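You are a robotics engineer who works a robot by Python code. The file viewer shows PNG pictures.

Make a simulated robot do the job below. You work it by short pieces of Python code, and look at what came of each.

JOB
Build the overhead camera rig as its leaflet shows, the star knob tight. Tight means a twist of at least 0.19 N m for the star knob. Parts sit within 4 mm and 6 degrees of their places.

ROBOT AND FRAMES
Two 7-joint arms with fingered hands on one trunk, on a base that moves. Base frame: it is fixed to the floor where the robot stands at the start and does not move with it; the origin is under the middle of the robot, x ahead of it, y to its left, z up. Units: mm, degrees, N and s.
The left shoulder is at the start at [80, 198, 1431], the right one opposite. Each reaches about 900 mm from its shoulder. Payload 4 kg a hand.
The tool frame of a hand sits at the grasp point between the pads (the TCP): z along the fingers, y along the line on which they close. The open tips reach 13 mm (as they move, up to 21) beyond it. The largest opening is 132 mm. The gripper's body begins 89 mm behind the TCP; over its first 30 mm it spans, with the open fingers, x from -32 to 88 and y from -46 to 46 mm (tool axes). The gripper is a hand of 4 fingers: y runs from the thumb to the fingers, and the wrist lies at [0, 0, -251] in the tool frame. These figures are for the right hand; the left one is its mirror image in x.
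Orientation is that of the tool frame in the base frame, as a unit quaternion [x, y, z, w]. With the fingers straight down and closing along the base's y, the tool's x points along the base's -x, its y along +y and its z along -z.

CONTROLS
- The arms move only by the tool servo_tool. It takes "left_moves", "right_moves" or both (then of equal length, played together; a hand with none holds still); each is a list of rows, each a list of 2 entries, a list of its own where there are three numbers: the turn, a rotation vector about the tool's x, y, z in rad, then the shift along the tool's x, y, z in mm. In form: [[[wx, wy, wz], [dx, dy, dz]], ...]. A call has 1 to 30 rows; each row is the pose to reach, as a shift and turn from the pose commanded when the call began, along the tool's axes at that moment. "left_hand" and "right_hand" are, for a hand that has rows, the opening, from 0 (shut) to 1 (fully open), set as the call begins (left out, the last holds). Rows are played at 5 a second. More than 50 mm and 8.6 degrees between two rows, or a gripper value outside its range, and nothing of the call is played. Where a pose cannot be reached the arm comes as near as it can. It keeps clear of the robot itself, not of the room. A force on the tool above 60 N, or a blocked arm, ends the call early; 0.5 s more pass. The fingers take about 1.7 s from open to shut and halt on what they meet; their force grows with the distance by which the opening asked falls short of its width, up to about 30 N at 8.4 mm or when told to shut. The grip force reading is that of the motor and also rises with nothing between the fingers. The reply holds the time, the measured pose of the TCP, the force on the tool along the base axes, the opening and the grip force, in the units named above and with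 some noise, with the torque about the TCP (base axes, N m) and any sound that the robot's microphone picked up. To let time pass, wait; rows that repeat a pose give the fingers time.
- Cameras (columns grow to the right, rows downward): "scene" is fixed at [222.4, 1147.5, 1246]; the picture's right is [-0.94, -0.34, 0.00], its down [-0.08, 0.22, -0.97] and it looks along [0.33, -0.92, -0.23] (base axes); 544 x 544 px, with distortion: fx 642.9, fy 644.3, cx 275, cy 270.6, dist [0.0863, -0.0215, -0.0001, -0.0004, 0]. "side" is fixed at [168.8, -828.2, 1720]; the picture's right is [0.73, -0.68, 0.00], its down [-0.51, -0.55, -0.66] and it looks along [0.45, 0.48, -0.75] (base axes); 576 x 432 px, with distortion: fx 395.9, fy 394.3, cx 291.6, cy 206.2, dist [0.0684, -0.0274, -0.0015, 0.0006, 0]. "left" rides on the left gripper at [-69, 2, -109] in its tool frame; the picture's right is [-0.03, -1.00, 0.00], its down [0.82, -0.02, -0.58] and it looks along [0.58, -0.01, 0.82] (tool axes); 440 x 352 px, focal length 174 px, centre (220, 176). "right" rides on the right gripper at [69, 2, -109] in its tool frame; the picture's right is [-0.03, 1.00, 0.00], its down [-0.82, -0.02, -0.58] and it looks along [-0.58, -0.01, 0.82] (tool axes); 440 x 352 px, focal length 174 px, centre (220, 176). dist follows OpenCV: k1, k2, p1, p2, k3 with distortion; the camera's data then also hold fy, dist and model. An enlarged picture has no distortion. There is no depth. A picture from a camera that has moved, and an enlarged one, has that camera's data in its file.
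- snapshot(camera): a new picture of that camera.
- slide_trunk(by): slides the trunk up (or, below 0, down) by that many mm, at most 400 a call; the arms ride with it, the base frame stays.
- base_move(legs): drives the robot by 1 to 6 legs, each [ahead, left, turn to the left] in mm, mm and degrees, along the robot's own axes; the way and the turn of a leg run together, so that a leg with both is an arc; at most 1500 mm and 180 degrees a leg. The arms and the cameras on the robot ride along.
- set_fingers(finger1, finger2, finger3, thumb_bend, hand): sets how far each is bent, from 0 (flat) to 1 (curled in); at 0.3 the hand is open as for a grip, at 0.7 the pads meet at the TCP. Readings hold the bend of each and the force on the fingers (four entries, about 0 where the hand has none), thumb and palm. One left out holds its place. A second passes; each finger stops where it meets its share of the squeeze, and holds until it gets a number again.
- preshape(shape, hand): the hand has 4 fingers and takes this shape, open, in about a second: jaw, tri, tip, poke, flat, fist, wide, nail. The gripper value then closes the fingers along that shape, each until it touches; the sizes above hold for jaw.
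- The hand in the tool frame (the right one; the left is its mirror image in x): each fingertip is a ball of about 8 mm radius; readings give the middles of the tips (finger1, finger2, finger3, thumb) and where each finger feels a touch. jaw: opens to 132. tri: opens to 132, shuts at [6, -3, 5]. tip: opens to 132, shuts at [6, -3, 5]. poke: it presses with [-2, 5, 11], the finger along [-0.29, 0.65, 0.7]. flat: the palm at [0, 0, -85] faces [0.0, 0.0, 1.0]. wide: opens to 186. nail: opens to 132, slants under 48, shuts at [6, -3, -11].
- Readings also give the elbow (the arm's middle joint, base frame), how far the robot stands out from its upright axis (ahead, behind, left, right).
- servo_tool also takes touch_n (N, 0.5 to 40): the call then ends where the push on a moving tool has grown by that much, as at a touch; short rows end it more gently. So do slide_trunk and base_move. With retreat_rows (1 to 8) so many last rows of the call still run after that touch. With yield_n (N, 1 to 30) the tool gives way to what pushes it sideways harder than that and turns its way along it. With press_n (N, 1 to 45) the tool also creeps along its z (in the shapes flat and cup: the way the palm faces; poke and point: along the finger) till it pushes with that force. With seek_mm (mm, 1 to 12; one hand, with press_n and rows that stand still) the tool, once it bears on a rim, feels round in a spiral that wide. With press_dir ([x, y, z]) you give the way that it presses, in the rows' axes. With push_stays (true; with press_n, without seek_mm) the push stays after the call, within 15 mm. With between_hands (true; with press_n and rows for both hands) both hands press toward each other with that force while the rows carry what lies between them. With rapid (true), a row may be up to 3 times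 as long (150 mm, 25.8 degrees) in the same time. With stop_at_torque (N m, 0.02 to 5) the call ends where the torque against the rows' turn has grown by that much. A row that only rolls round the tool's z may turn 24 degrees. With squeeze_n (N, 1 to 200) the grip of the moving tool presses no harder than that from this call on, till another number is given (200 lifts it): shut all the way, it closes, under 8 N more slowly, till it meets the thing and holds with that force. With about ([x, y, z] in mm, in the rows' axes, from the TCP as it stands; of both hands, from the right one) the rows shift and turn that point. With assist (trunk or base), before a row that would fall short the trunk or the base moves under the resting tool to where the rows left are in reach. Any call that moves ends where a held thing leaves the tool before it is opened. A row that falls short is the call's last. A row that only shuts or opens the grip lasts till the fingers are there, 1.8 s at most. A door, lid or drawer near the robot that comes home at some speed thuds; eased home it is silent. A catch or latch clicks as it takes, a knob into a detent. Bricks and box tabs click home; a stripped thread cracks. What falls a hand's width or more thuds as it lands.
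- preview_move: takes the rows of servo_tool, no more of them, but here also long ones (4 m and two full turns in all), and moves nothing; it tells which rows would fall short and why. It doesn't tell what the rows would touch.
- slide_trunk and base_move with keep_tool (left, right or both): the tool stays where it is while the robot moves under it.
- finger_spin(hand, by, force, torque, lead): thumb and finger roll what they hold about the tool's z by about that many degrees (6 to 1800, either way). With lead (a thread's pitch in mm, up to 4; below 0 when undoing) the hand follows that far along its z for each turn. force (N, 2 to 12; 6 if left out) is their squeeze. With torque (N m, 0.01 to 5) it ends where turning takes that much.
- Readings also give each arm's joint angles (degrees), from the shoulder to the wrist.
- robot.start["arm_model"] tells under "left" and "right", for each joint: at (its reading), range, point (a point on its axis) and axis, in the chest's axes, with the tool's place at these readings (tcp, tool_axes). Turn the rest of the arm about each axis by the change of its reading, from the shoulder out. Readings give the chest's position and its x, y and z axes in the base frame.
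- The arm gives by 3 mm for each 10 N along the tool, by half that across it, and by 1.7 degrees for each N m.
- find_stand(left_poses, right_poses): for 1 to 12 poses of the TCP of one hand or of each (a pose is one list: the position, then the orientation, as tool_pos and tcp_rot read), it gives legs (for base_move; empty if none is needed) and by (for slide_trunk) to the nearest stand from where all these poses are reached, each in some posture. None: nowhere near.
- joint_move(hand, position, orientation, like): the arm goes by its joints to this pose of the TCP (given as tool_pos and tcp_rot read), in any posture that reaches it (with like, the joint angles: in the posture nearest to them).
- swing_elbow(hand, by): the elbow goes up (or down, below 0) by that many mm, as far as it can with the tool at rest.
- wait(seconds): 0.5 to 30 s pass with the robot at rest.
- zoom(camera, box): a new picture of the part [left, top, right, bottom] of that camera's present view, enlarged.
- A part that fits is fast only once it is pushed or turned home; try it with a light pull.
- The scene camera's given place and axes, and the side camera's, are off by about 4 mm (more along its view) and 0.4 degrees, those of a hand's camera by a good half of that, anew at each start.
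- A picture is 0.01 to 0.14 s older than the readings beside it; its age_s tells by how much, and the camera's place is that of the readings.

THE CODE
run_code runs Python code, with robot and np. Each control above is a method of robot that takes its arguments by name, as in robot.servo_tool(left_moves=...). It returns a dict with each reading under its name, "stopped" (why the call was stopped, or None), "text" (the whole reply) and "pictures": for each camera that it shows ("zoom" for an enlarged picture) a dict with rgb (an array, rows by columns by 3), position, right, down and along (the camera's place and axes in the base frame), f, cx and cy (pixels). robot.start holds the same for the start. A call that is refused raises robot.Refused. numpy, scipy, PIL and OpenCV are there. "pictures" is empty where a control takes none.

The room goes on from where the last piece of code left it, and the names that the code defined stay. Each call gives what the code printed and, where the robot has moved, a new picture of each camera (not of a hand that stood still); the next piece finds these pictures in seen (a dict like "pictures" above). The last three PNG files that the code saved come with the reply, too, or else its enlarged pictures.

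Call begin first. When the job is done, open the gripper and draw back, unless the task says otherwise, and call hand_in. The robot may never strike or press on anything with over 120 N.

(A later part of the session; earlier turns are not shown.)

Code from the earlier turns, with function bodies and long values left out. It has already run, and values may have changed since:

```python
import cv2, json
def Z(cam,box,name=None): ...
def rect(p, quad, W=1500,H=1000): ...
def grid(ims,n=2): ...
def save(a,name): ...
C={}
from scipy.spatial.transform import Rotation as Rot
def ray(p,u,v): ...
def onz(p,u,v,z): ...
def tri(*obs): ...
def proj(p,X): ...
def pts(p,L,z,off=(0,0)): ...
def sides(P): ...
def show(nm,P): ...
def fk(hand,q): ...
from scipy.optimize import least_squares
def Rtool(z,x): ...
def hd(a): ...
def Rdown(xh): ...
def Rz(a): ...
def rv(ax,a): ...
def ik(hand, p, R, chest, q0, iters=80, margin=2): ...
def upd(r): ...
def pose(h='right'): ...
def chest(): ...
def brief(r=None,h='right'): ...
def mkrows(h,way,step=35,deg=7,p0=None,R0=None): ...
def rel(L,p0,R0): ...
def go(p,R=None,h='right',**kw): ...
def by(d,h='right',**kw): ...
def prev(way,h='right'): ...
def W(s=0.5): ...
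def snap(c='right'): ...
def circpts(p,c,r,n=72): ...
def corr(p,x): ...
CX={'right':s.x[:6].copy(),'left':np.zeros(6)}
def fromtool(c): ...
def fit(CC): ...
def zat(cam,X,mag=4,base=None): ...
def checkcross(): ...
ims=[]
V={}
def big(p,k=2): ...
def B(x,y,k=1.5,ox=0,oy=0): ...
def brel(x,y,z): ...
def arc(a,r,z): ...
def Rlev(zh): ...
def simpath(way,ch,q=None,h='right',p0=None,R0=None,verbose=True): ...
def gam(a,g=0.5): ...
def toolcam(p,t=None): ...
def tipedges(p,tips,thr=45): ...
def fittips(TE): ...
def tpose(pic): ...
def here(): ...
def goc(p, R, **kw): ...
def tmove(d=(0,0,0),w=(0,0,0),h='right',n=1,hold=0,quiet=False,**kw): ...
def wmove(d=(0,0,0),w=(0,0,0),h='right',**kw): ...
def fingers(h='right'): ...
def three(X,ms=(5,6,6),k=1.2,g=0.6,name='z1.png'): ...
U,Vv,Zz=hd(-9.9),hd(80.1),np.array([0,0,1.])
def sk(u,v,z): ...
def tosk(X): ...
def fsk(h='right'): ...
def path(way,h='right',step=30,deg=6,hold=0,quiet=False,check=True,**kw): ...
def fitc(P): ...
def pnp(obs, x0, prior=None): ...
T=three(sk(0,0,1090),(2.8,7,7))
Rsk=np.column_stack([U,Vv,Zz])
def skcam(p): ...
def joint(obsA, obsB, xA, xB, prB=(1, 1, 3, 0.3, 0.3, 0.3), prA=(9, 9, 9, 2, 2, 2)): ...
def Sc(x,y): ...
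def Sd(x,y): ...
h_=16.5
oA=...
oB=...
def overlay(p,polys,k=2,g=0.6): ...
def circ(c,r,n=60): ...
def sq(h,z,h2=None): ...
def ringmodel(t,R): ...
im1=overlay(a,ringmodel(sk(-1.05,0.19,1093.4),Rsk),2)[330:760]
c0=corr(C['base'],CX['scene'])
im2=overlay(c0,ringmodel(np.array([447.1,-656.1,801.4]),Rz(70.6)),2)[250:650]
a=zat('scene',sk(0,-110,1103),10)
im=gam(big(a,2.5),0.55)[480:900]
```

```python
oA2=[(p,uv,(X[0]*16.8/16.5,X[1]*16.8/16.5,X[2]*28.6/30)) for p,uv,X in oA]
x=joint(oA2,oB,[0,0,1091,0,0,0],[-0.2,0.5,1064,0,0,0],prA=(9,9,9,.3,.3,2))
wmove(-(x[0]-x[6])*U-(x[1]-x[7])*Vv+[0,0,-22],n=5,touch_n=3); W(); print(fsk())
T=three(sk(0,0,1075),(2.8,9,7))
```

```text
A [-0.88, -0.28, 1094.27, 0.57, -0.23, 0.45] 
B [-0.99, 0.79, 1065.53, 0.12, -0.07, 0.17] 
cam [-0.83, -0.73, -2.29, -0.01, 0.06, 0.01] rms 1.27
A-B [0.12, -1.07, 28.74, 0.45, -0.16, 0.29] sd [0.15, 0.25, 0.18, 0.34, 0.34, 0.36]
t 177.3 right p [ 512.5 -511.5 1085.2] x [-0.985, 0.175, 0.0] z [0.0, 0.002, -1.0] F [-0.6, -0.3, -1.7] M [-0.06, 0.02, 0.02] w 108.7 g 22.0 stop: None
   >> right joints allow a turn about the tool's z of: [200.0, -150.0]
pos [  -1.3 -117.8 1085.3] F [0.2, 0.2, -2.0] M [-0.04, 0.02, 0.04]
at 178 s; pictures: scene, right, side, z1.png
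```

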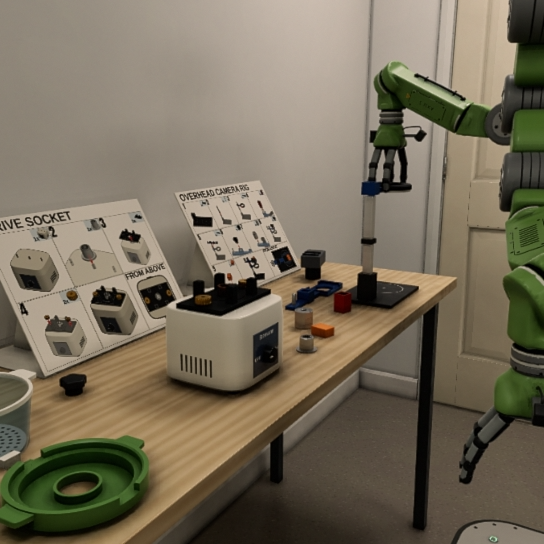

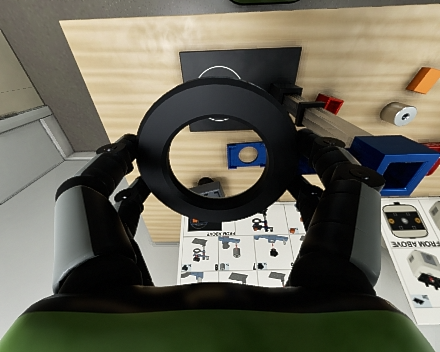

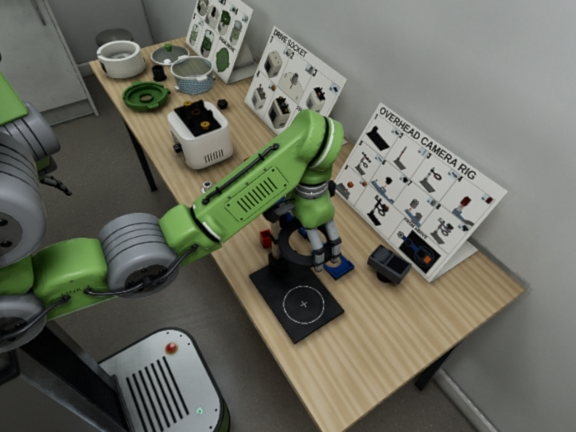

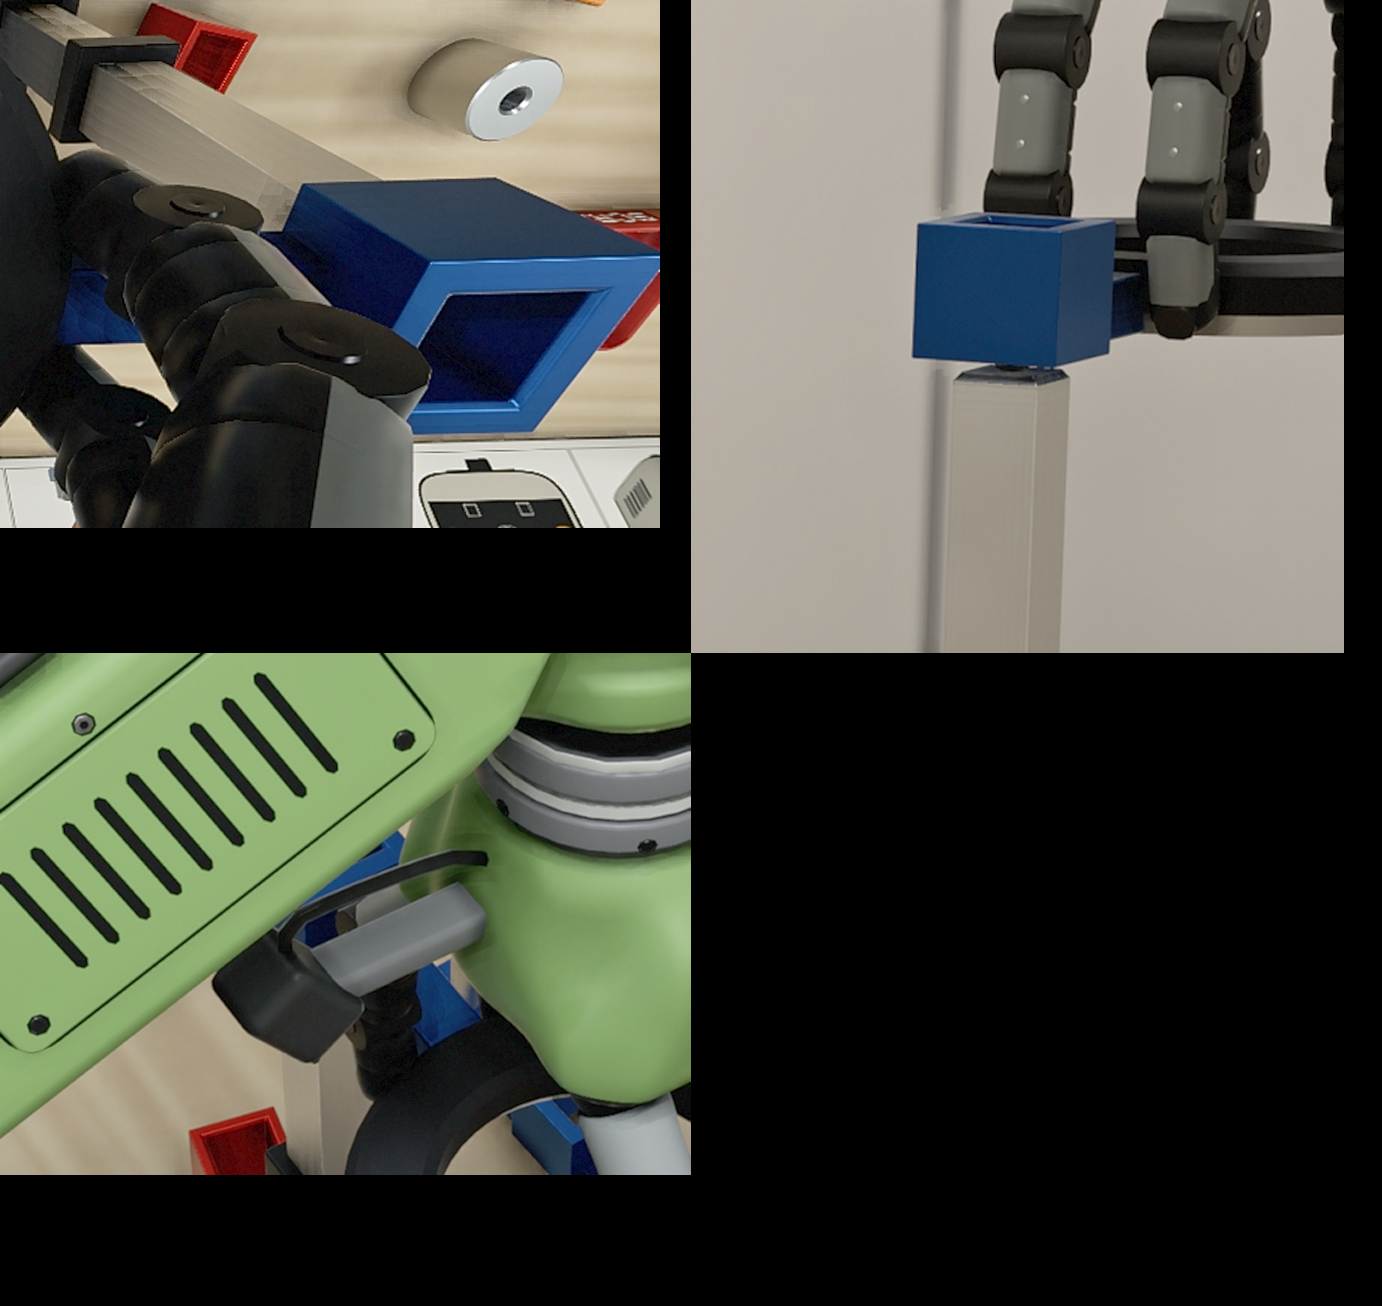

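```python
for d in (9,8,10,15):
    r=wmove([0,0,-d],n=5,touch_n=4,quiet=True); W(); print(fsk())
    if r['stopped']: break
```

```text
pos [  -1.2 -117.9 1075.8] F [-0.0, 0.1, -1.4] M [-0.02, -0.01, 0.0]
pos [  -1.4 -115.8 1068.4] F [0.4, 0.1, -1.4] M [-0.05, 0.03, 0.02]
pos [  -1.3 -117.8 1057.8] F [-0.5, -0.3, -1.8] M [-0.04, -0.01, -0.02]
pos [  -1.3 -119.  1043.6] F [-0.3, -0.1, -1.7] M [-0.03, -0.01, 0.0]
at 186 s; pictures: scene, right, side
```

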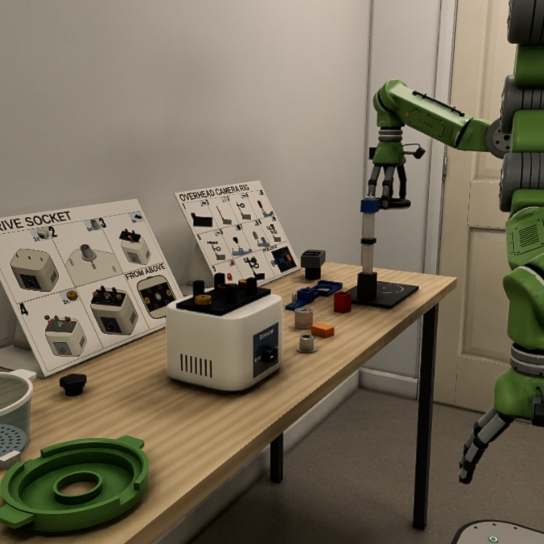

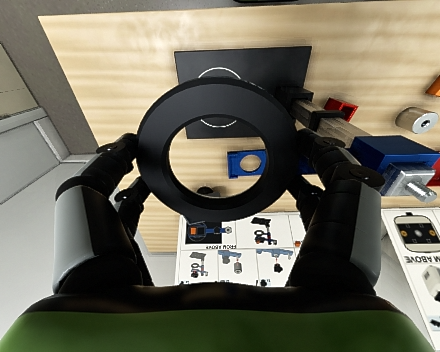

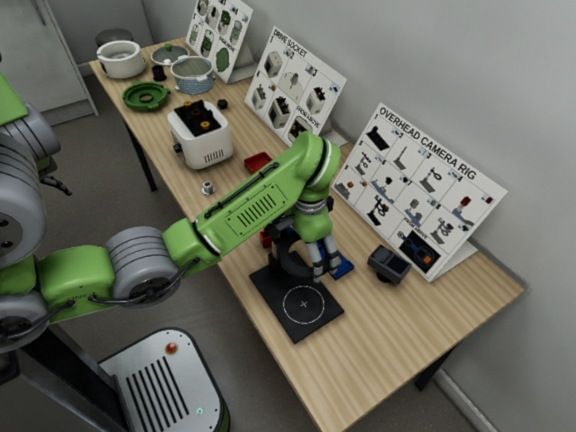

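```python
for d in (20,20,15,8,8):
    r=wmove([0,0,-d],n=6,touch_n=4,quiet=True); W(); print(fsk())
    if r['stopped']: break
T=three(sk(0,0,975),(2.8,7,7))
```

```text
pos [  -0.5 -117.6 1023.7] F [-0.1, -0.2, -1.9] M [-0.07, -0.01, -0.01]
pos [  -1.8 -117.6 1002.7] F [0.1, -0.2, -2.0] M [-0.01, 0.03, 0.01]
pos [  -0.5 -117.9  988.8] F [-0.3, -0.1, -1.8] M [-0.04, -0.01, 0.0]
pos [  -0.6 -118.6  980.4] F [-0.9, -0.0, -1.6] M [-0.02, -0.0, 0.01]
t 196.4 right p [ 513.4 -511.6  975.9] x [-0.984, 0.177, 0.004] z [-0.0, 0.018, -1.0] F [0.1, -1.2, -0.4] M [0.1, 0.0, 0.02] w 108.3 g 22.3 stop: stopped in row 6 (right hand): the force on the tool changed by as much as was asked; the commanded pose now lies on the row's line, as far along as the tool got
   >> right joints allow a turn about the tool's z of: [220.0, -150.0]
   >> stopped in row 6 (right hand): the force on the tool changed by as much as was asked; the commanded pose now lies on the row's line, as far along as the tool got
pos [  -0.4 -118.8  976.6] F [-0.1, -0.4, 0.0] M [0.16, 0.06, 0.02]
at 197 s; pictures: scene, right, side, z1.png
```

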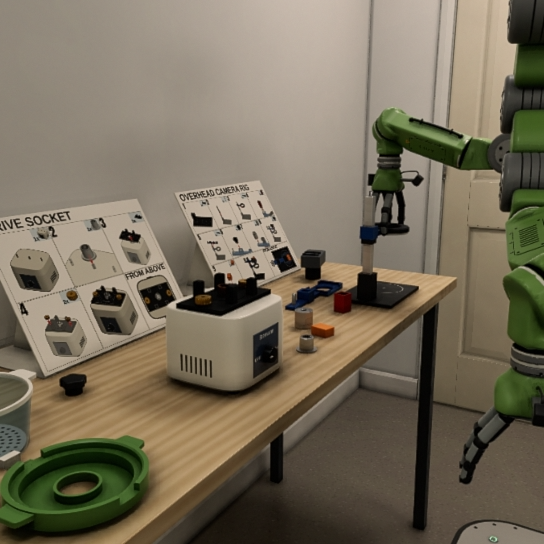

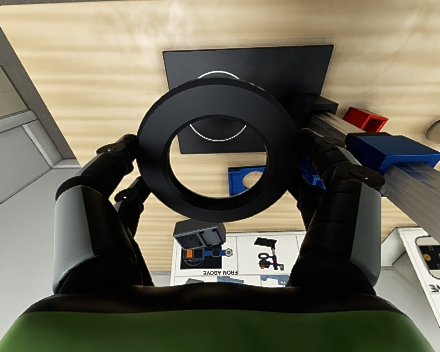

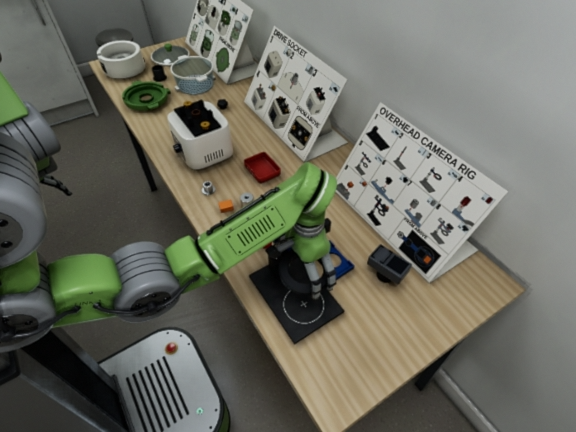

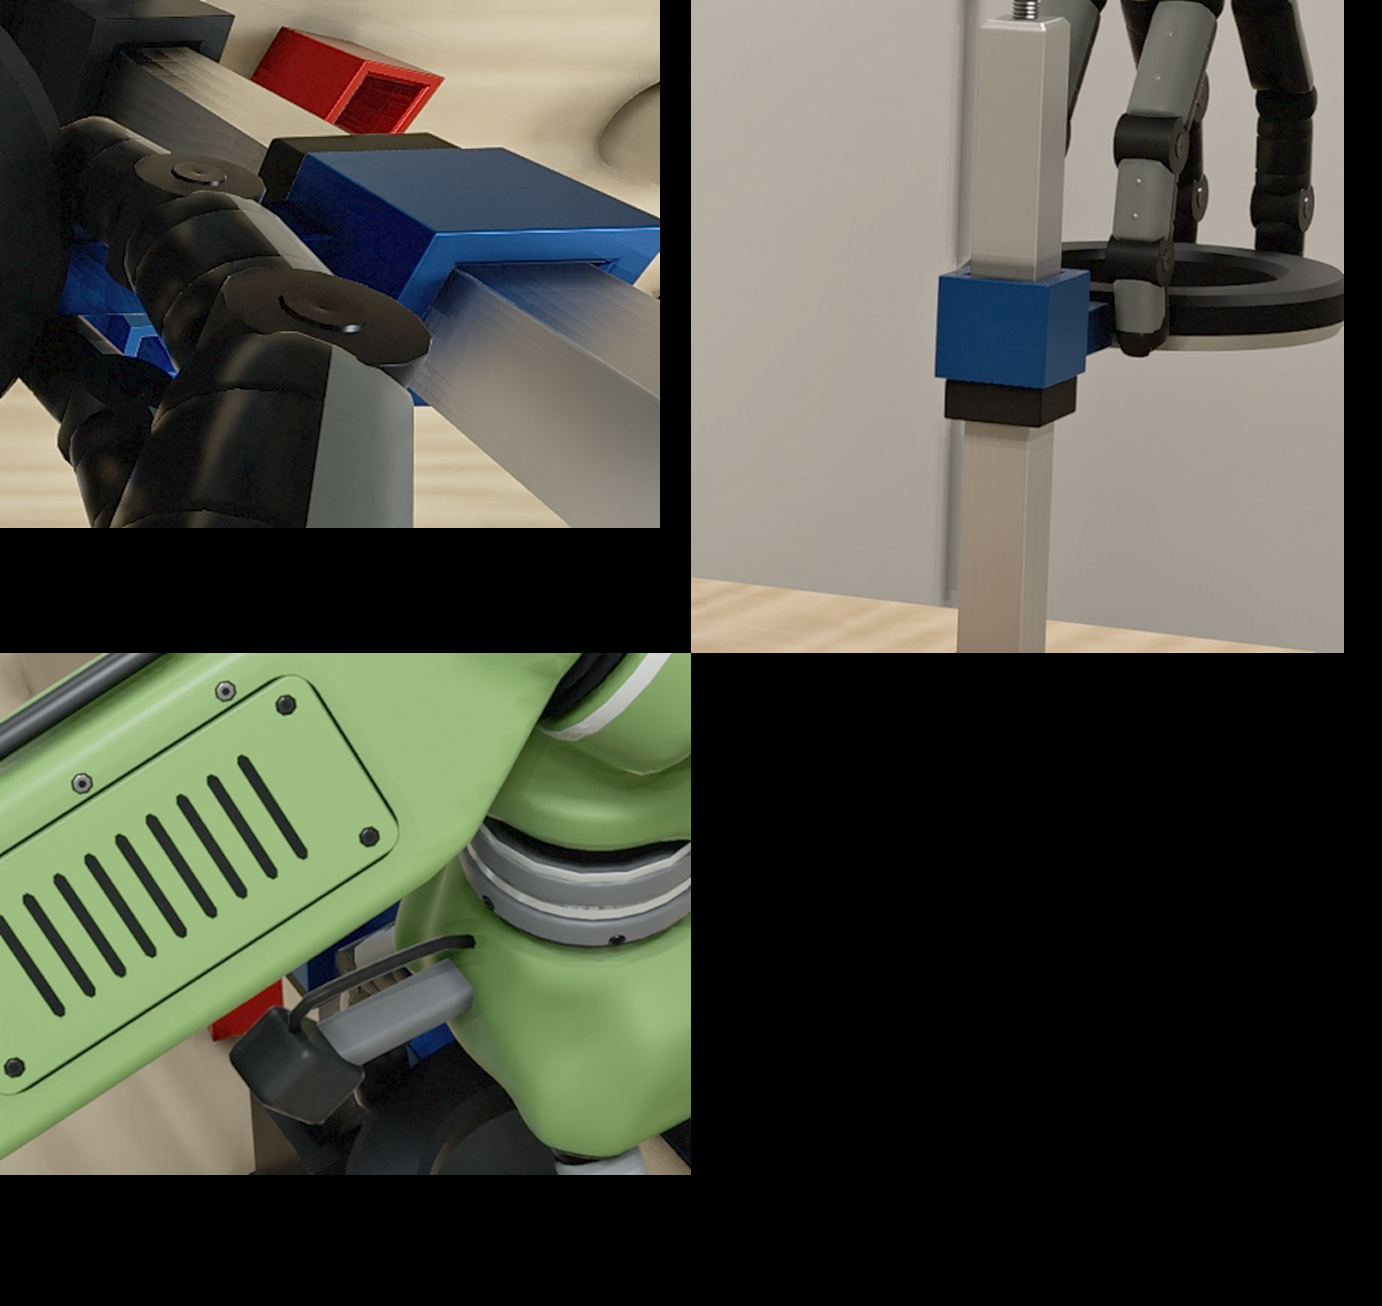

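```python
tmove(hold=3,right_hand=0.98); print(fsk())
wmove([0,0,45],n=6,touch_n=3); print(fsk())
path([(sk(-10,-125,1060),Rdown(170.1)),(sk(-90,-125,1080),Rdown(170.1))])
T=[zat('scene',sk(0,-40,960),4),zat('side',sk(0,-40,950),3.5)]; save(gam(grid([t['rgb'] for t in T]),0.7),'z1.png')
ims=[]
for shp in ('tri','tip'):
    upd(robot.preshape(shape=shp,hand='right')); print(shp); fingers()
    tmove(hold=2,right_hand=0.3,quiet=True); W(); fingers(); ims.append(snap()['rgb']); ims.append(cv2.resize(zat('scene',pose()[0]+[0,0,40],5)['rgb'],(352,352)))
save(grid(ims),'z2.png')
```

```text
t 199.0 right p [ 512.7 -512.7  975.7] x [-0.985, 0.173, 0.0] z [0.0, 0.002, -1.0] F [-0.15, 0.08, -0.14] M [-0.01, 0.02, 0.0] w 129.3 g 0.0 stop: None
   >> right joints allow a turn about the tool's z of: [220.0, -150.0]
pos [  -0.8 -118.9  975.7] F [-0.2, 0.1, -0.1] M [-0.01, 0.02, 0.0]
t 201.6 right p [ 513.  -510.7 1019.5] x [-0.985, 0.173, 0.0] z [0.0, 0.002, -1.0] F [0.3, -0.1, -0.4] M [0.01, 0.01, -0.04] w 129.3 g 0.2 stop: None
   >> right joints allow a turn about the tool's z of: [220.0, -150.0]
pos [  -0.8 -116.9 1019.5] F [0.3, -0.0, -0.4] M [0.01, 0.01, -0.04]
Traceback (most recent call last):
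  File "code57", line 4, in <module>
    path([(sk(-10,-125,1060),Rdown(170.1)),(sk(-90,-125,1080),Rdown(170.1))])
    ~~~~^^^^^^^^^^^^^^^^^^^^^^^^^^^^^^^^^^^^^^^^^^^^^^^^^^^^^^^^^^^^^^^^^^^^^
  File "code41", line 7, in path
    if 'every row is in reach' not in t: raise RuntimeError(t)
                                         ^^^^^^^^^^^^^^^^^^^^^
RuntimeError: right hand would fall short: row 3 (row 3: the arm would meet the robot's body; short by 5.0 mm and 0.0 degrees; no clear posture reaches the last pose from here; it does with the base 0.0 mm ahead and 100.0 to the left; it does with the tool turned by [-15.0, 3.0, 0.0] degrees about the base axes; with assist the robot looks for a place from which the rows are in reach)
right fingertips at the last pose, as now bent (base frame): [[418.0, -430.0, 1076.0], [454.0, -436.0, 1076.0], [428.0, -579.0, 1075.0], [393.0, -573.0, 1076.0]]
at 202 s; pictures: scene, right, side
```

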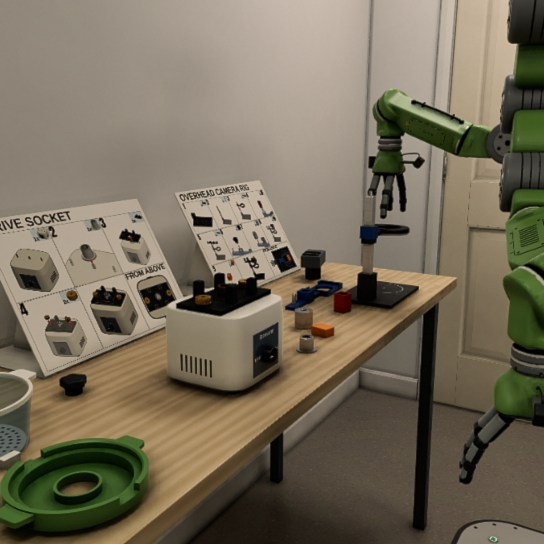

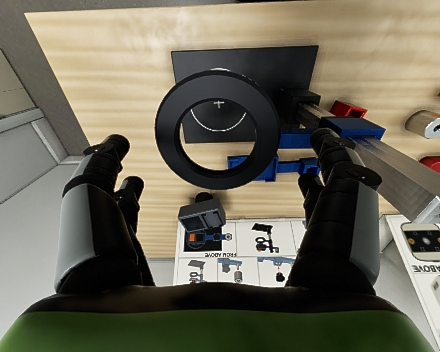

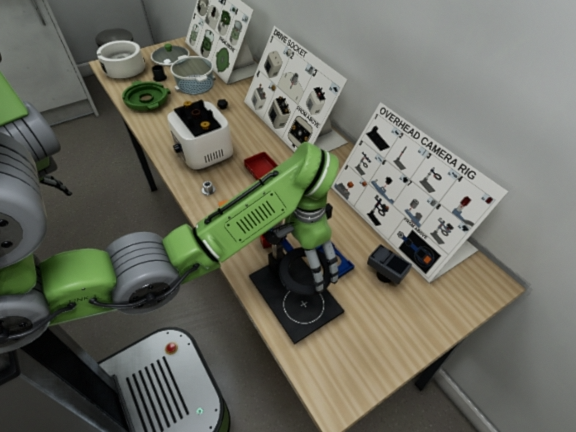

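```python
path([(sk(0,-130,1060),Rdown(170.1)),(sk(40,-160,1120),Rdown(170.1))])
ims=[]
for shp in ('tri','tip'):
    upd(robot.preshape(shape=shp,hand='right')); print(shp); fingers()
    tmove(hold=2,right_hand=0.3,quiet=True); W(); fingers(); ims.append(snap()['rgb']); ims.append(cv2.resize(zat('scene',pose()[0]+[0,0,40],5)['rgb'],(352,352)))
save(grid(ims),'z2.png')
```

```text
t 203.1 right p [ 546.  -561.9 1120. ] x [-0.985, 0.173, 0.002] z [-0.002, 0.004, -1.0] F [-0.2, 0.6, 0.4] M [-0.03, -0.03, 0.03] w 129.3 g 0.1 stop: None
   >> right joints allow a turn about the tool's z of: [210.0, -140.0]
tri
tips [[17.9, 73.9, 5.0], [-17.5, 73.5, 5.5], [-17.8, -73.4, 4.5], [18.1, -74.2, 5.0]] ff [0.1, 0.0, 0.0, 0.1, 0.0, 0.0] bend [0.3, 0.3, 0.3, 0.3] w 131.2
tips [[18.3, 26.6, 4.7], [-18.2, 27.6, 4.9], [-17.6, -27.9, 4.9], [18.3, -27.4, 4.7]] ff [0.1, 0.0, 0.1, 0.0, 0.1, 0.0] bend [0.58, 0.58, 0.58, 0.58] w 39.1
tip
tips [[17.8, 72.7, 6.2], [-18.6, 73.3, 4.7], [-17.3, -72.7, 6.8], [17.6, -72.1, 6.3]] ff [0.0, 0.0, 0.0, 0.0, 0.0, 0.1] bend [0.3, 0.31, 0.31, 0.32] w 125.1
tips [[17.9, 28.4, 5.8], [-17.7, 26.9, 4.9], [-17.8, -27.5, 5.8], [18.2, -27.7, 4.9]] ff [0.0, 0.0, 0.0, 0.0, 0.0, 0.1] bend [0.58, 0.58, 0.58, 0.58] w 39.2
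at 211 s; pictures: scene, right, side, z2.png
```

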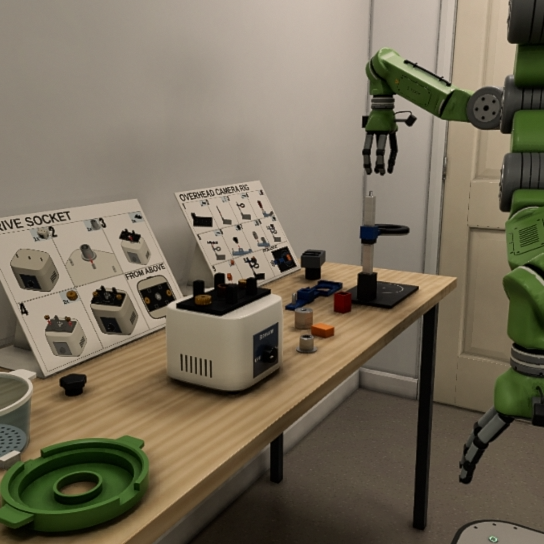

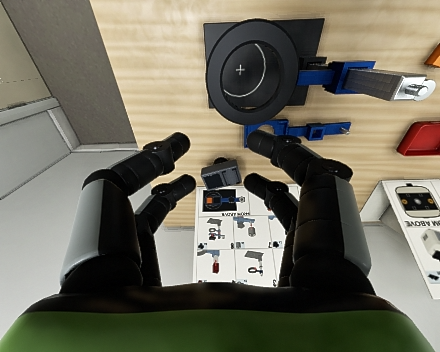

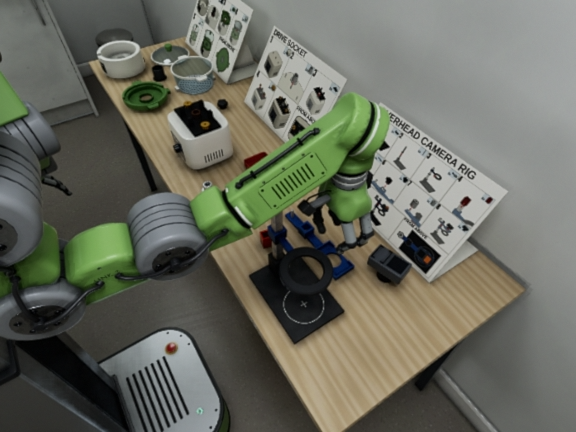

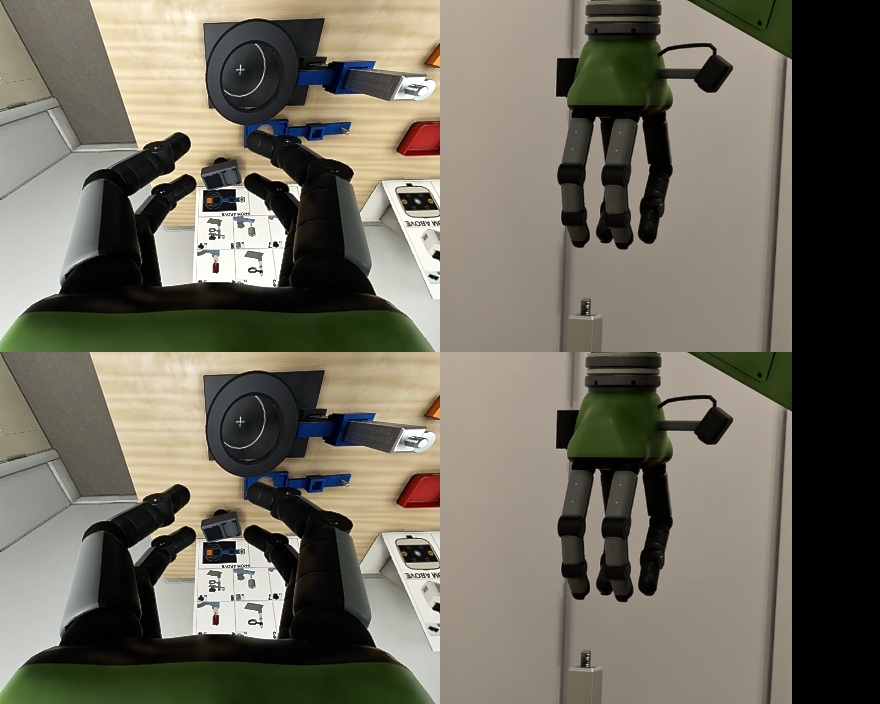

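```python
upd(robot.preshape(shape='jaw',hand='right'))
go(sk(110,-150,1160),Rdown(170.1),right_hand=0.6)
r=upd(robot.base_move(legs=[[0,190,0]])); brief(); print(chest())
path([(sk(100,190,1140),Rdown(170.1)),(sk(50,190,980),Rdown(170.1))]); W()
red=np.array([573.4,-298,844])
V['d1']=zat('right',red,5); V['d2']=zat('side',red-[0,0,15],9); V['d3']=zat('scene',red-[0,0,15],10)
save(gam(grid([big(V['d1'],1.5),big(V['d3'],1.2),big(V['d2'],1.2)]),0.6),'z1.png')
```

```text
t 213.2 right p [ 615.7 -562.4 1160.7] x [-0.985, 0.171, 0.002] z [-0.002, 0.0, -1.0] F [0.2, 0.1, 0.4] M [-0.01, 0.0, -0.01] w 80.9 g 4.0 stop: None
   >> right joints allow a turn about the tool's z of: [210.0, -150.0]
t 215.4 right p [ 649.2 -372.6 1160.7] x [-0.985, 0.171, 0.002] z [-0.002, -0.002, -1.0] F [0.2, -0.1, 0.6] M [0.0, 0.0, 0.06] w 79.6 g 0.1 stop: None
(115.1, -17.3, 1419.8, np.float64(-9.927656496424392))
t 218.2 right p [ 617.4 -216.7  980. ] x [-0.985, 0.171, 0.002] z [-0.002, -0.002, -1.0] F [0.0, 0.4, 0.9] M [0.0, -0.01, -0.03] w 79.6 g 0.0 stop: None
   >> right joints allow a turn about the tool's z of: [210.0, -150.0]
at 219 s; pictures: scene, right, left, side, z1.png
```

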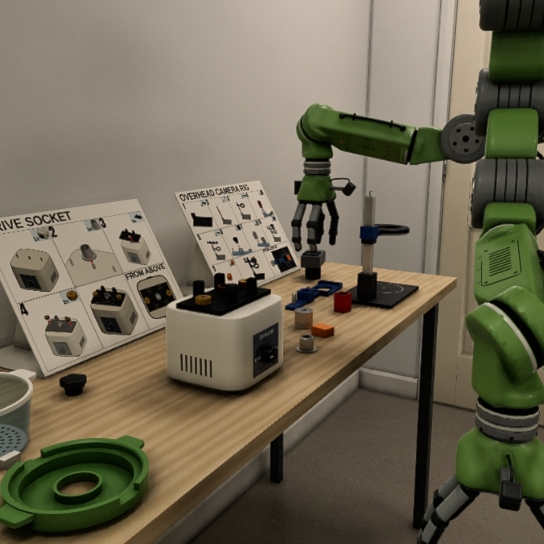

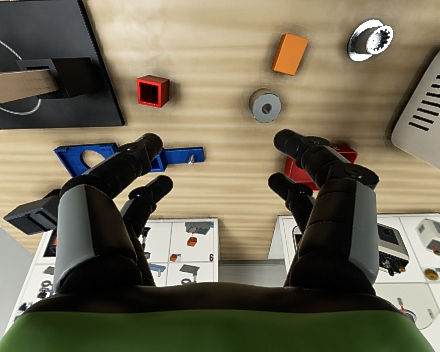

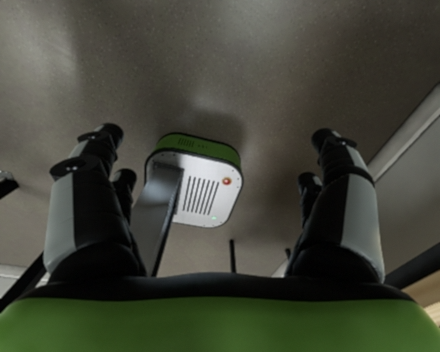

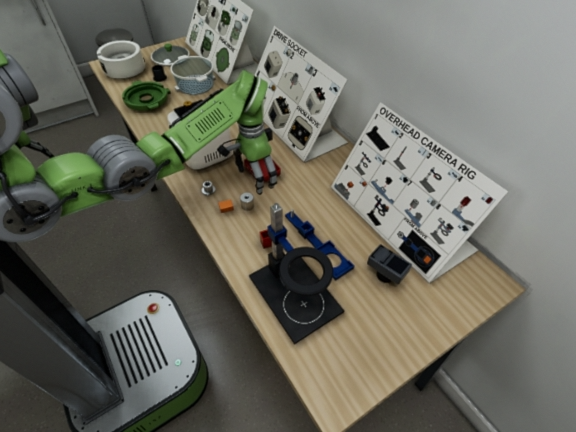

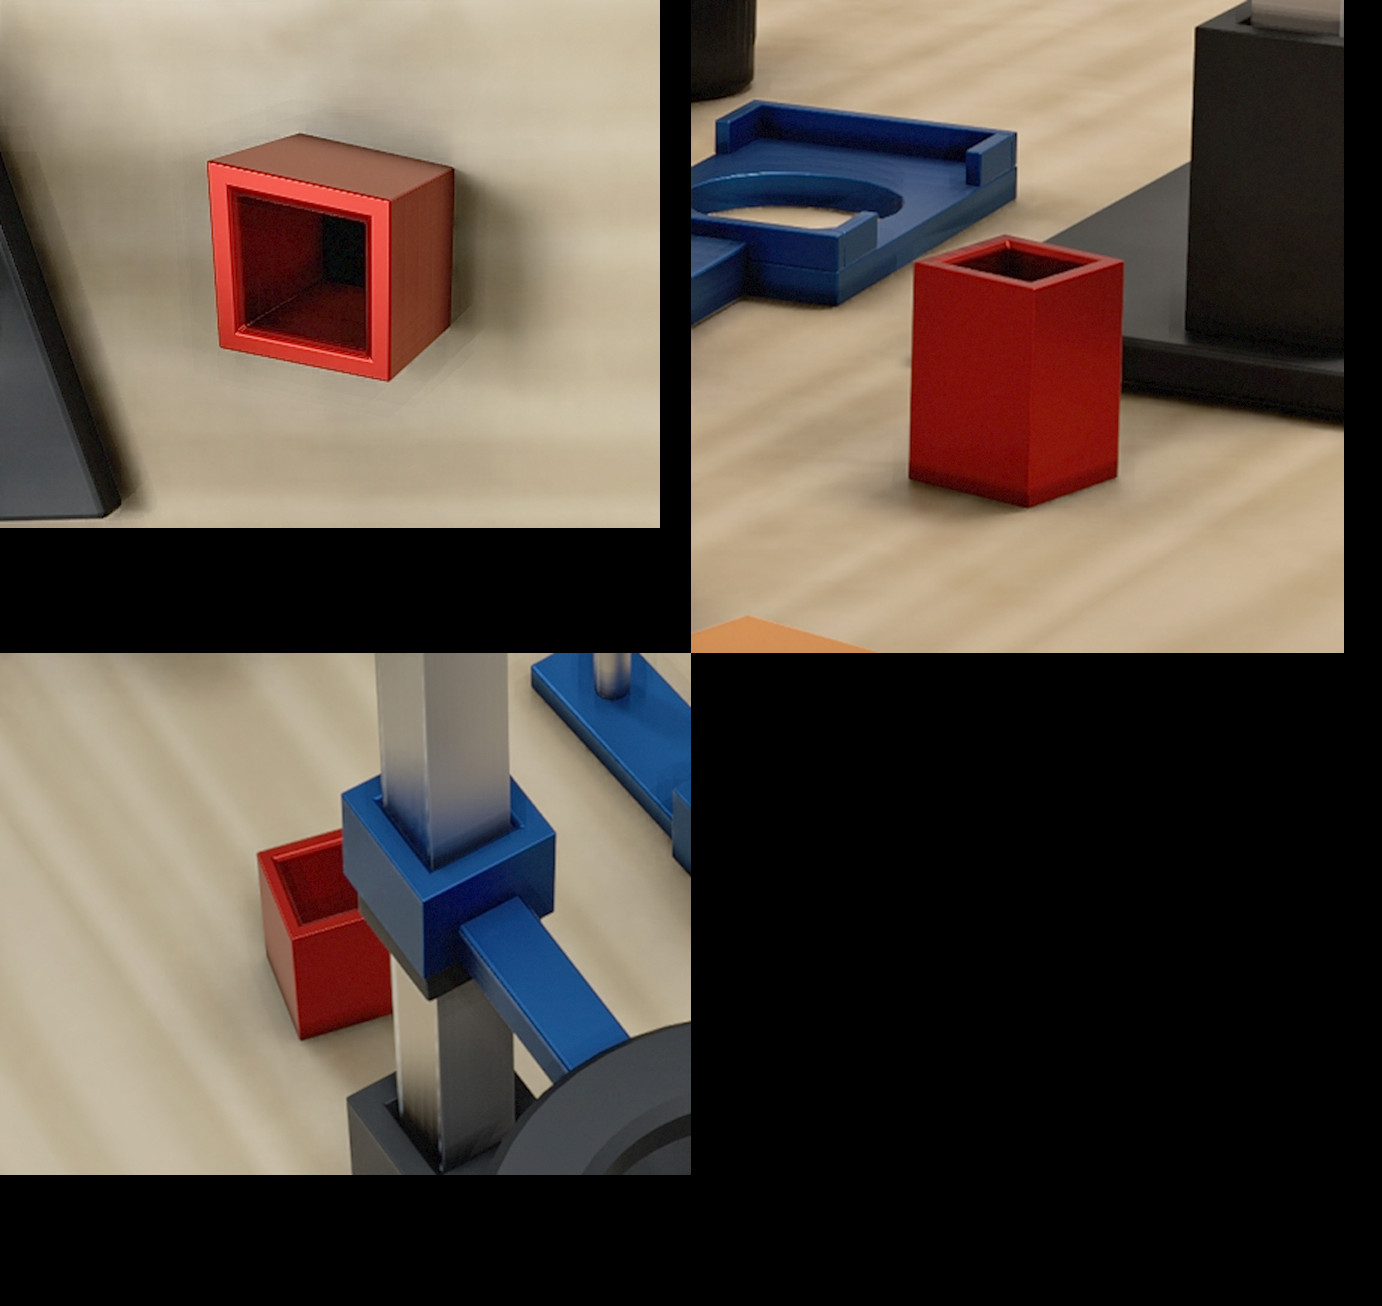

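```python
Pq=[tri((V['d1'],*B(208,162)),(V['d3'],*Sc(1124,261)),(V['d2'],*Sd(296,938))),
tri((V['d1'],*B(390,200)),(V['d3'],*Sc(1034,290)),(V['d2'],*Sd(258,854))),
tri((V['d1'],*B(388,380)),(V['d3'],*Sc(916,263))),
tri((V['d1'],*B(220,346)),(V['d3'],*Sc(1005,236)))]
print(Pq); show('red',np.array([p[0] for p in Pq]))
print(tri((V['d1'],*B(454,168)),(V['d3'],*Sc(1028,506))),tri((V['d1'],*B(300,134)),(V['d2'],*Sd(300,1040))))
show('red hc',pts(V['d1'],[B(208,162),B(390,200),B(388,380),B(220,346)],np.mean([p[0][2] for p in Pq])))
```

```text
[(array([ 553.8, -310.6,  844. ]), array([0.2, 0.1, 0.3])), (array([ 564.9, -283.2,  843.9]), array([0. , 0.5, 0.4])), (array([ 592.1, -294.7,  844.2]), array([0.1, 0.1])), (array([ 580.7, -321.8,  843.9]), array([0.1, 0.1]))]
red c [ 572.9 -302.6  844. ] sides [29.6 29.5 29.4 29.1] ang [  68.   -22.9 -112.7  157.4]
(array([ 565. , -282.9,  800. ]), array([0.4, 0.4])) (array([ 553.2, -310.2,  799.2]), array([0.2, 0.2]))
red hc c [ 572.8 -302.5  844. ] sides [29.5 29.5 29.3 29.2] ang [  67.6  -23.2 -112.9  157.2]
at 219 s; pictures: none, as the robot has not moved
```

```python
red=np.array([572.9,-302.6,844]); Rg=Rdown(157.4)
pg=red-18*Rg[:,0]
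path([([pg[0]+5,pg[1]+35,920],Rg),([pg[0],pg[1],880],Rg)],step=15,right_hand=0.33); W(); brief(); fingers()
V['d1']=zat('right',red,3.5); V['d3']=zat('scene',red+[0,0,110],3); V['d2']=zat('side',red+[0,0,110],3)
save(gam(grid([big(V['d1'],1.5),big(V['d3'],1.2),big(V['d2'],1.2)]),0.6),'z1.png')
```

```text
t 221.2 right p [ 588.7 -310.5  879.7] x [-0.923, 0.384, 0.001] z [0.001, 0.004, -1.0] F [0.0, 0.1, 0.1] M [-0.01, -0.01, -0.02] w 43.0 g 0.0 stop: None
   >> right joints allow a turn about the tool's z of: [220.0, -130.0]
t 221.7 right p [ 588.7 -310.4  879.8] x [-0.923, 0.384, -0.001] z [0.003, 0.004, -1.0] F [0.1, 0.2, 0.23] M [-0.03, 0.0, -0.01] w 43.0 g 0.0 stop: None
tips [[18.5, 29.2, 5.1], [-18.5, 28.7, 5.2], [-17.7, -28.8, 4.9], [17.4, -29.4, 5.2]] ff [0.0, 0.1, 0.0, 0.1, 0.1, 0.0] bend [0.57, 0.57, 0.57, 0.57] w 43.0
at 222 s; pictures: scene, right, side, z1.png
```

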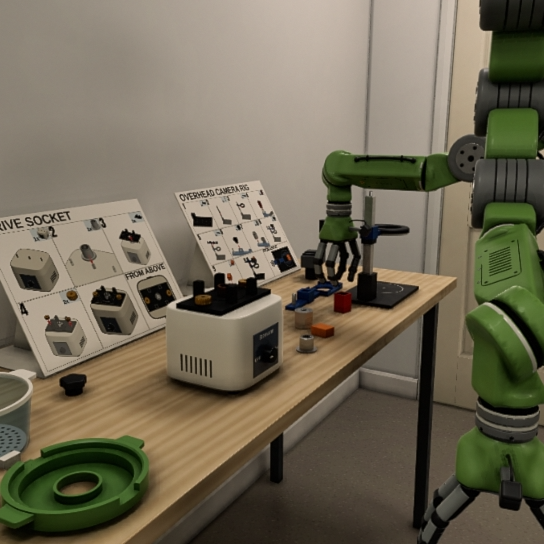

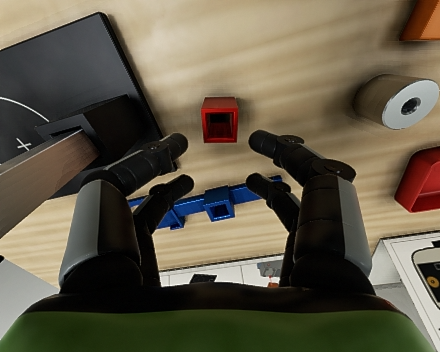

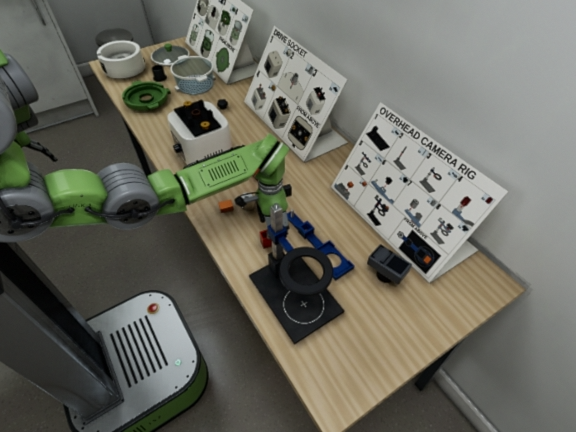

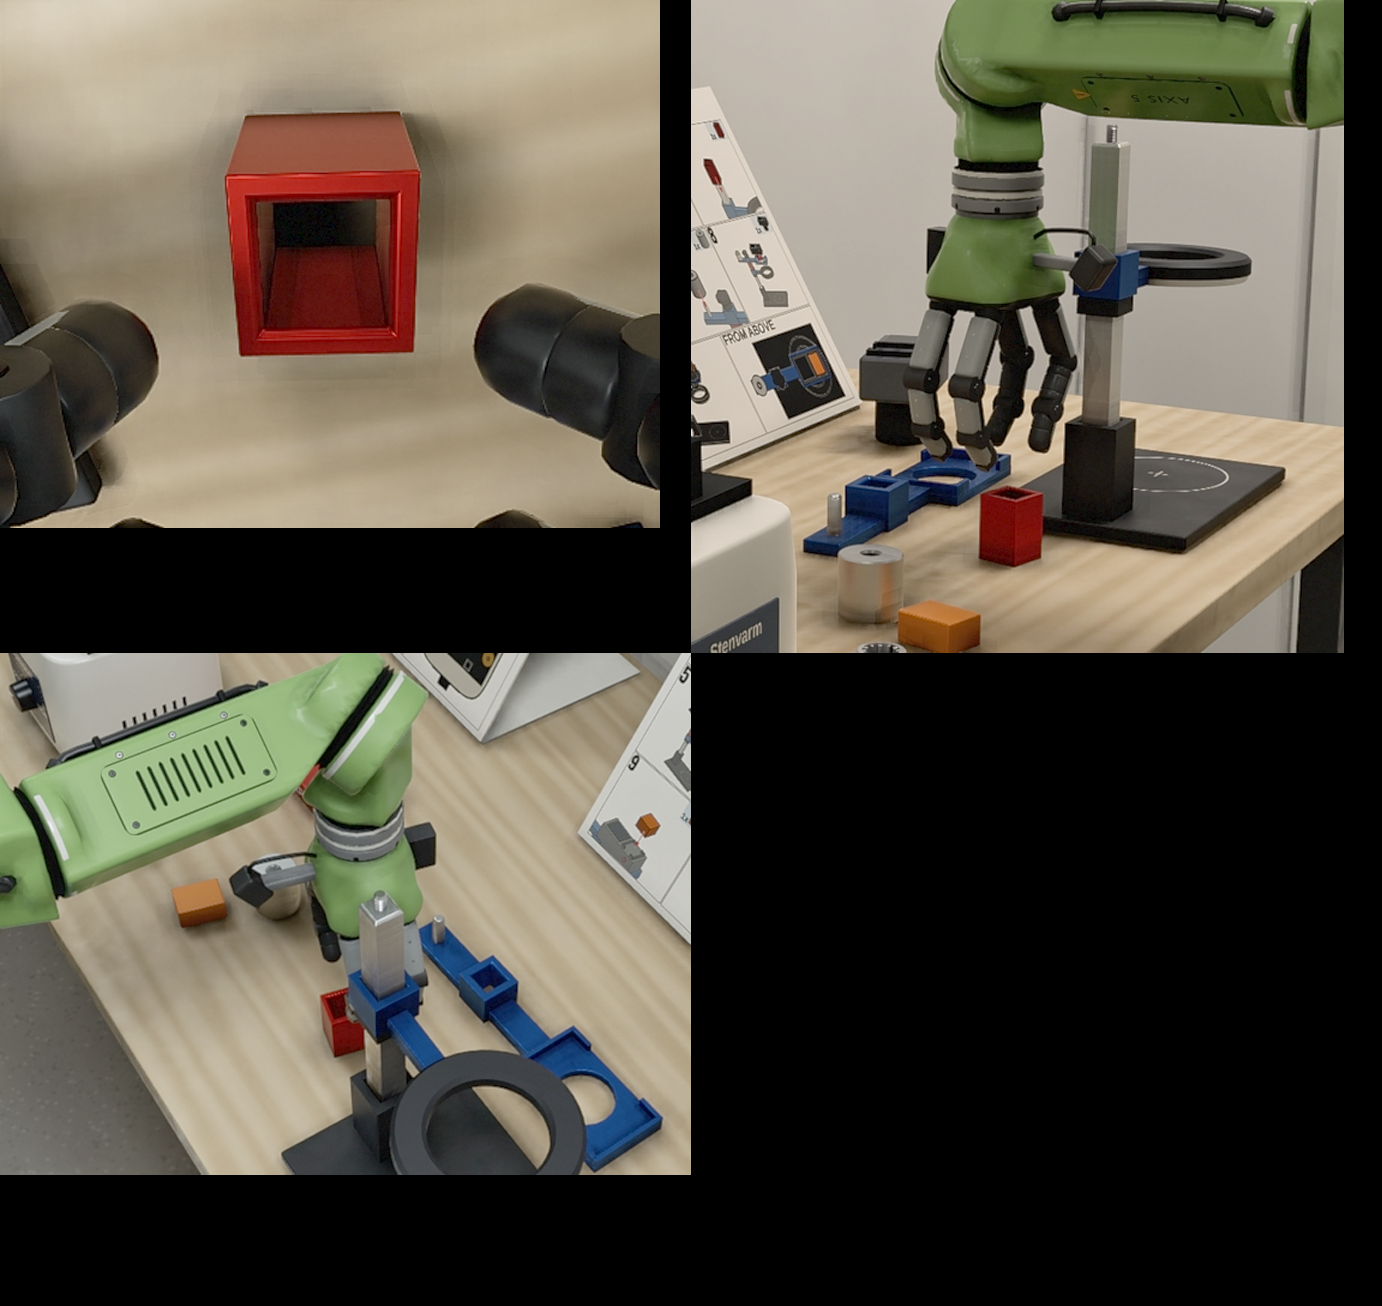

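```python
P=pts(toolcam(V['d1']),[B(226,175),B(420,169),B(414,351),B(240,355)],35.8); show('in tool',P)
c=P.mean(0)
r=tmove([c[0]-18,c[1],41],n=8,touch_n=3); print(fsk())
if not r['stopped']:
    tmove(hold=4,right_hand=0.0,squeeze_n=18); fingers(); print(fsk())
    V['d1']=zat('right',red,3); V['d3']=zat('scene',red,7)
    save(gam(grid([big(V['d1'],1.5),big(V['d3'],1)]),0.6),'z1.png')
```

```text
in tool c [19.   1.4 35.8] sides [29.5 29.7 29.7 29.6] ang [  89.9 -179.9  -89.8    0.5]
t 223.7 right p [ 588.2 -309.4  839. ] x [-0.923, 0.384, 0.001] z [0.001, 0.004, -1.0] F [1.0, 0.2, 0.1] M [0.04, 0.02, -0.01] w 43.0 g 0.1 stop: None
   >> right joints allow a turn about the tool's z of: [220.0, -130.0]
pos [ 38.7  94.4 839. ] F [1.0, 0.4, 0.1] M [0.04, 0.03, -0.01]
t 225.8 right p [ 588.3 -309.5  839.1] x [-0.923, 0.384, 0.001] z [0.001, 0.004, -1.0] F [0.16, 0.12, 0.1] M [-0.03, -0.03, 0.0] w 18.7 g 18.1 stop: None
   >> right joints allow a turn about the tool's z of: [220.0, -130.0]
tips [[17.8, 19.4, 4.8], [-17.8, 5.2, 3.8], [-17.5, -4.3, 3.9], [18.2, -20.9, 4.7]] ff [12.9, 0.0, 0.0, 0.0, 13.0, 0.0] bend [0.64, 0.71, 0.71, 0.61] w 18.7
pos [ 38.8  94.3 839.1] F [0.1, 0.1, 0.1] M [-0.02, -0.03, 0.0]
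at 226 s; pictures: scene, right, side, z1.png
```

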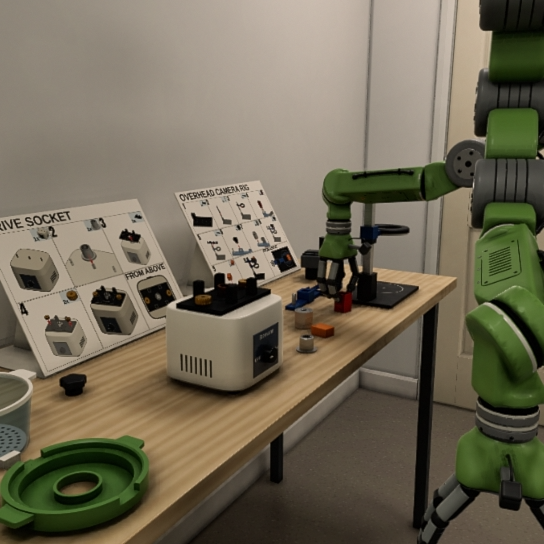

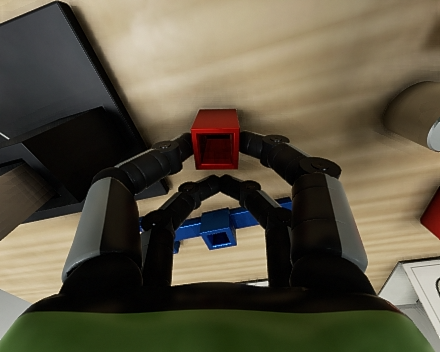

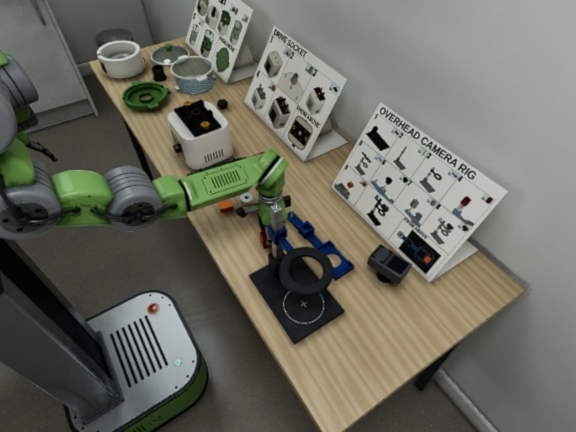

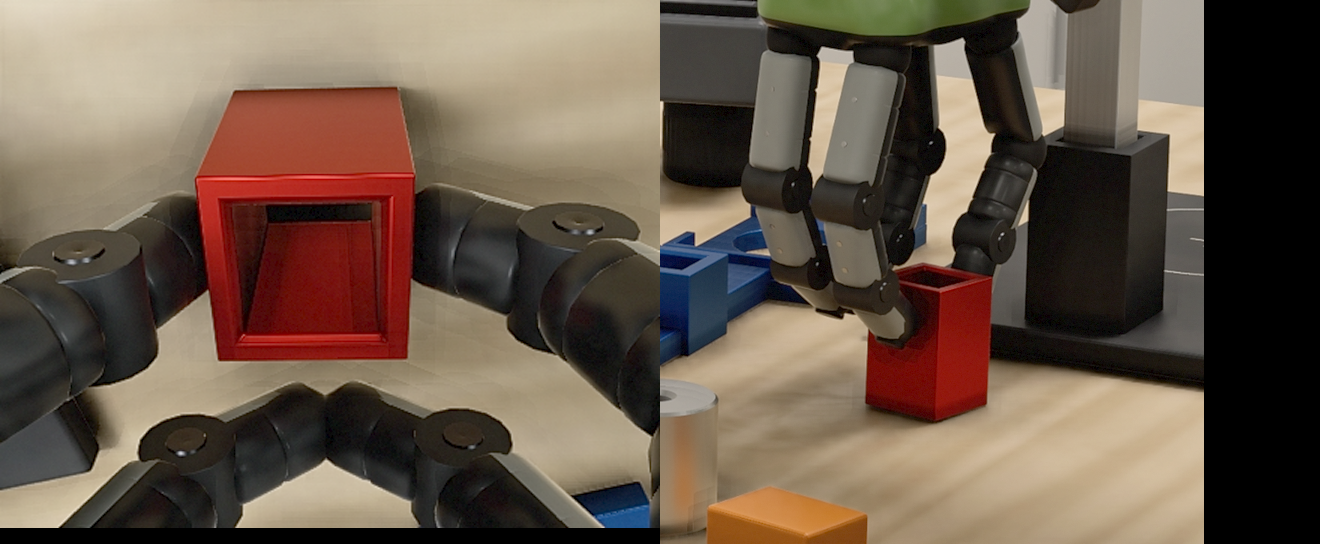

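```python
wmove([3,10,30],n=4,quiet=True)
path([(sk(45,130,950),Rdown(160)),(sk(45,130,1130),Rdown(170.1)),(sk(18,0,1130),Rdown(170.1))],step=20); W(); print(fsk()); fingers()
T=three(sk(0,0,1100),(3,8,8))
```

```text
t 232.4 right p [ 549.5 -397.3 1131.7] x [-0.985, 0.173, 0.002] z [-0.002, -0.004, -1.0] F [0.2, -0.2, -0.6] M [-0.04, -0.02, 0.0] w 17.4 g 17.9 stop: None
   >> right joints allow a turn about the tool's z of: [200.0, -140.0]
pos [  15.7    1.3 1131.7] F [-0.2, -0.1, -0.6] M [0.0, 0.0, 0.03]
tips [[17.7, 19.5, 4.3], [-17.8, 5.2, 3.8], [-17.5, -4.3, 3.9], [18.2, -20.9, 4.7]] ff [16.1, 0.1, 0.0, 0.0, 16.0, 0.1] bend [0.63, 0.72, 0.71, 0.62] w 17.4
at 233 s; pictures: scene, right, side, z1.png
```

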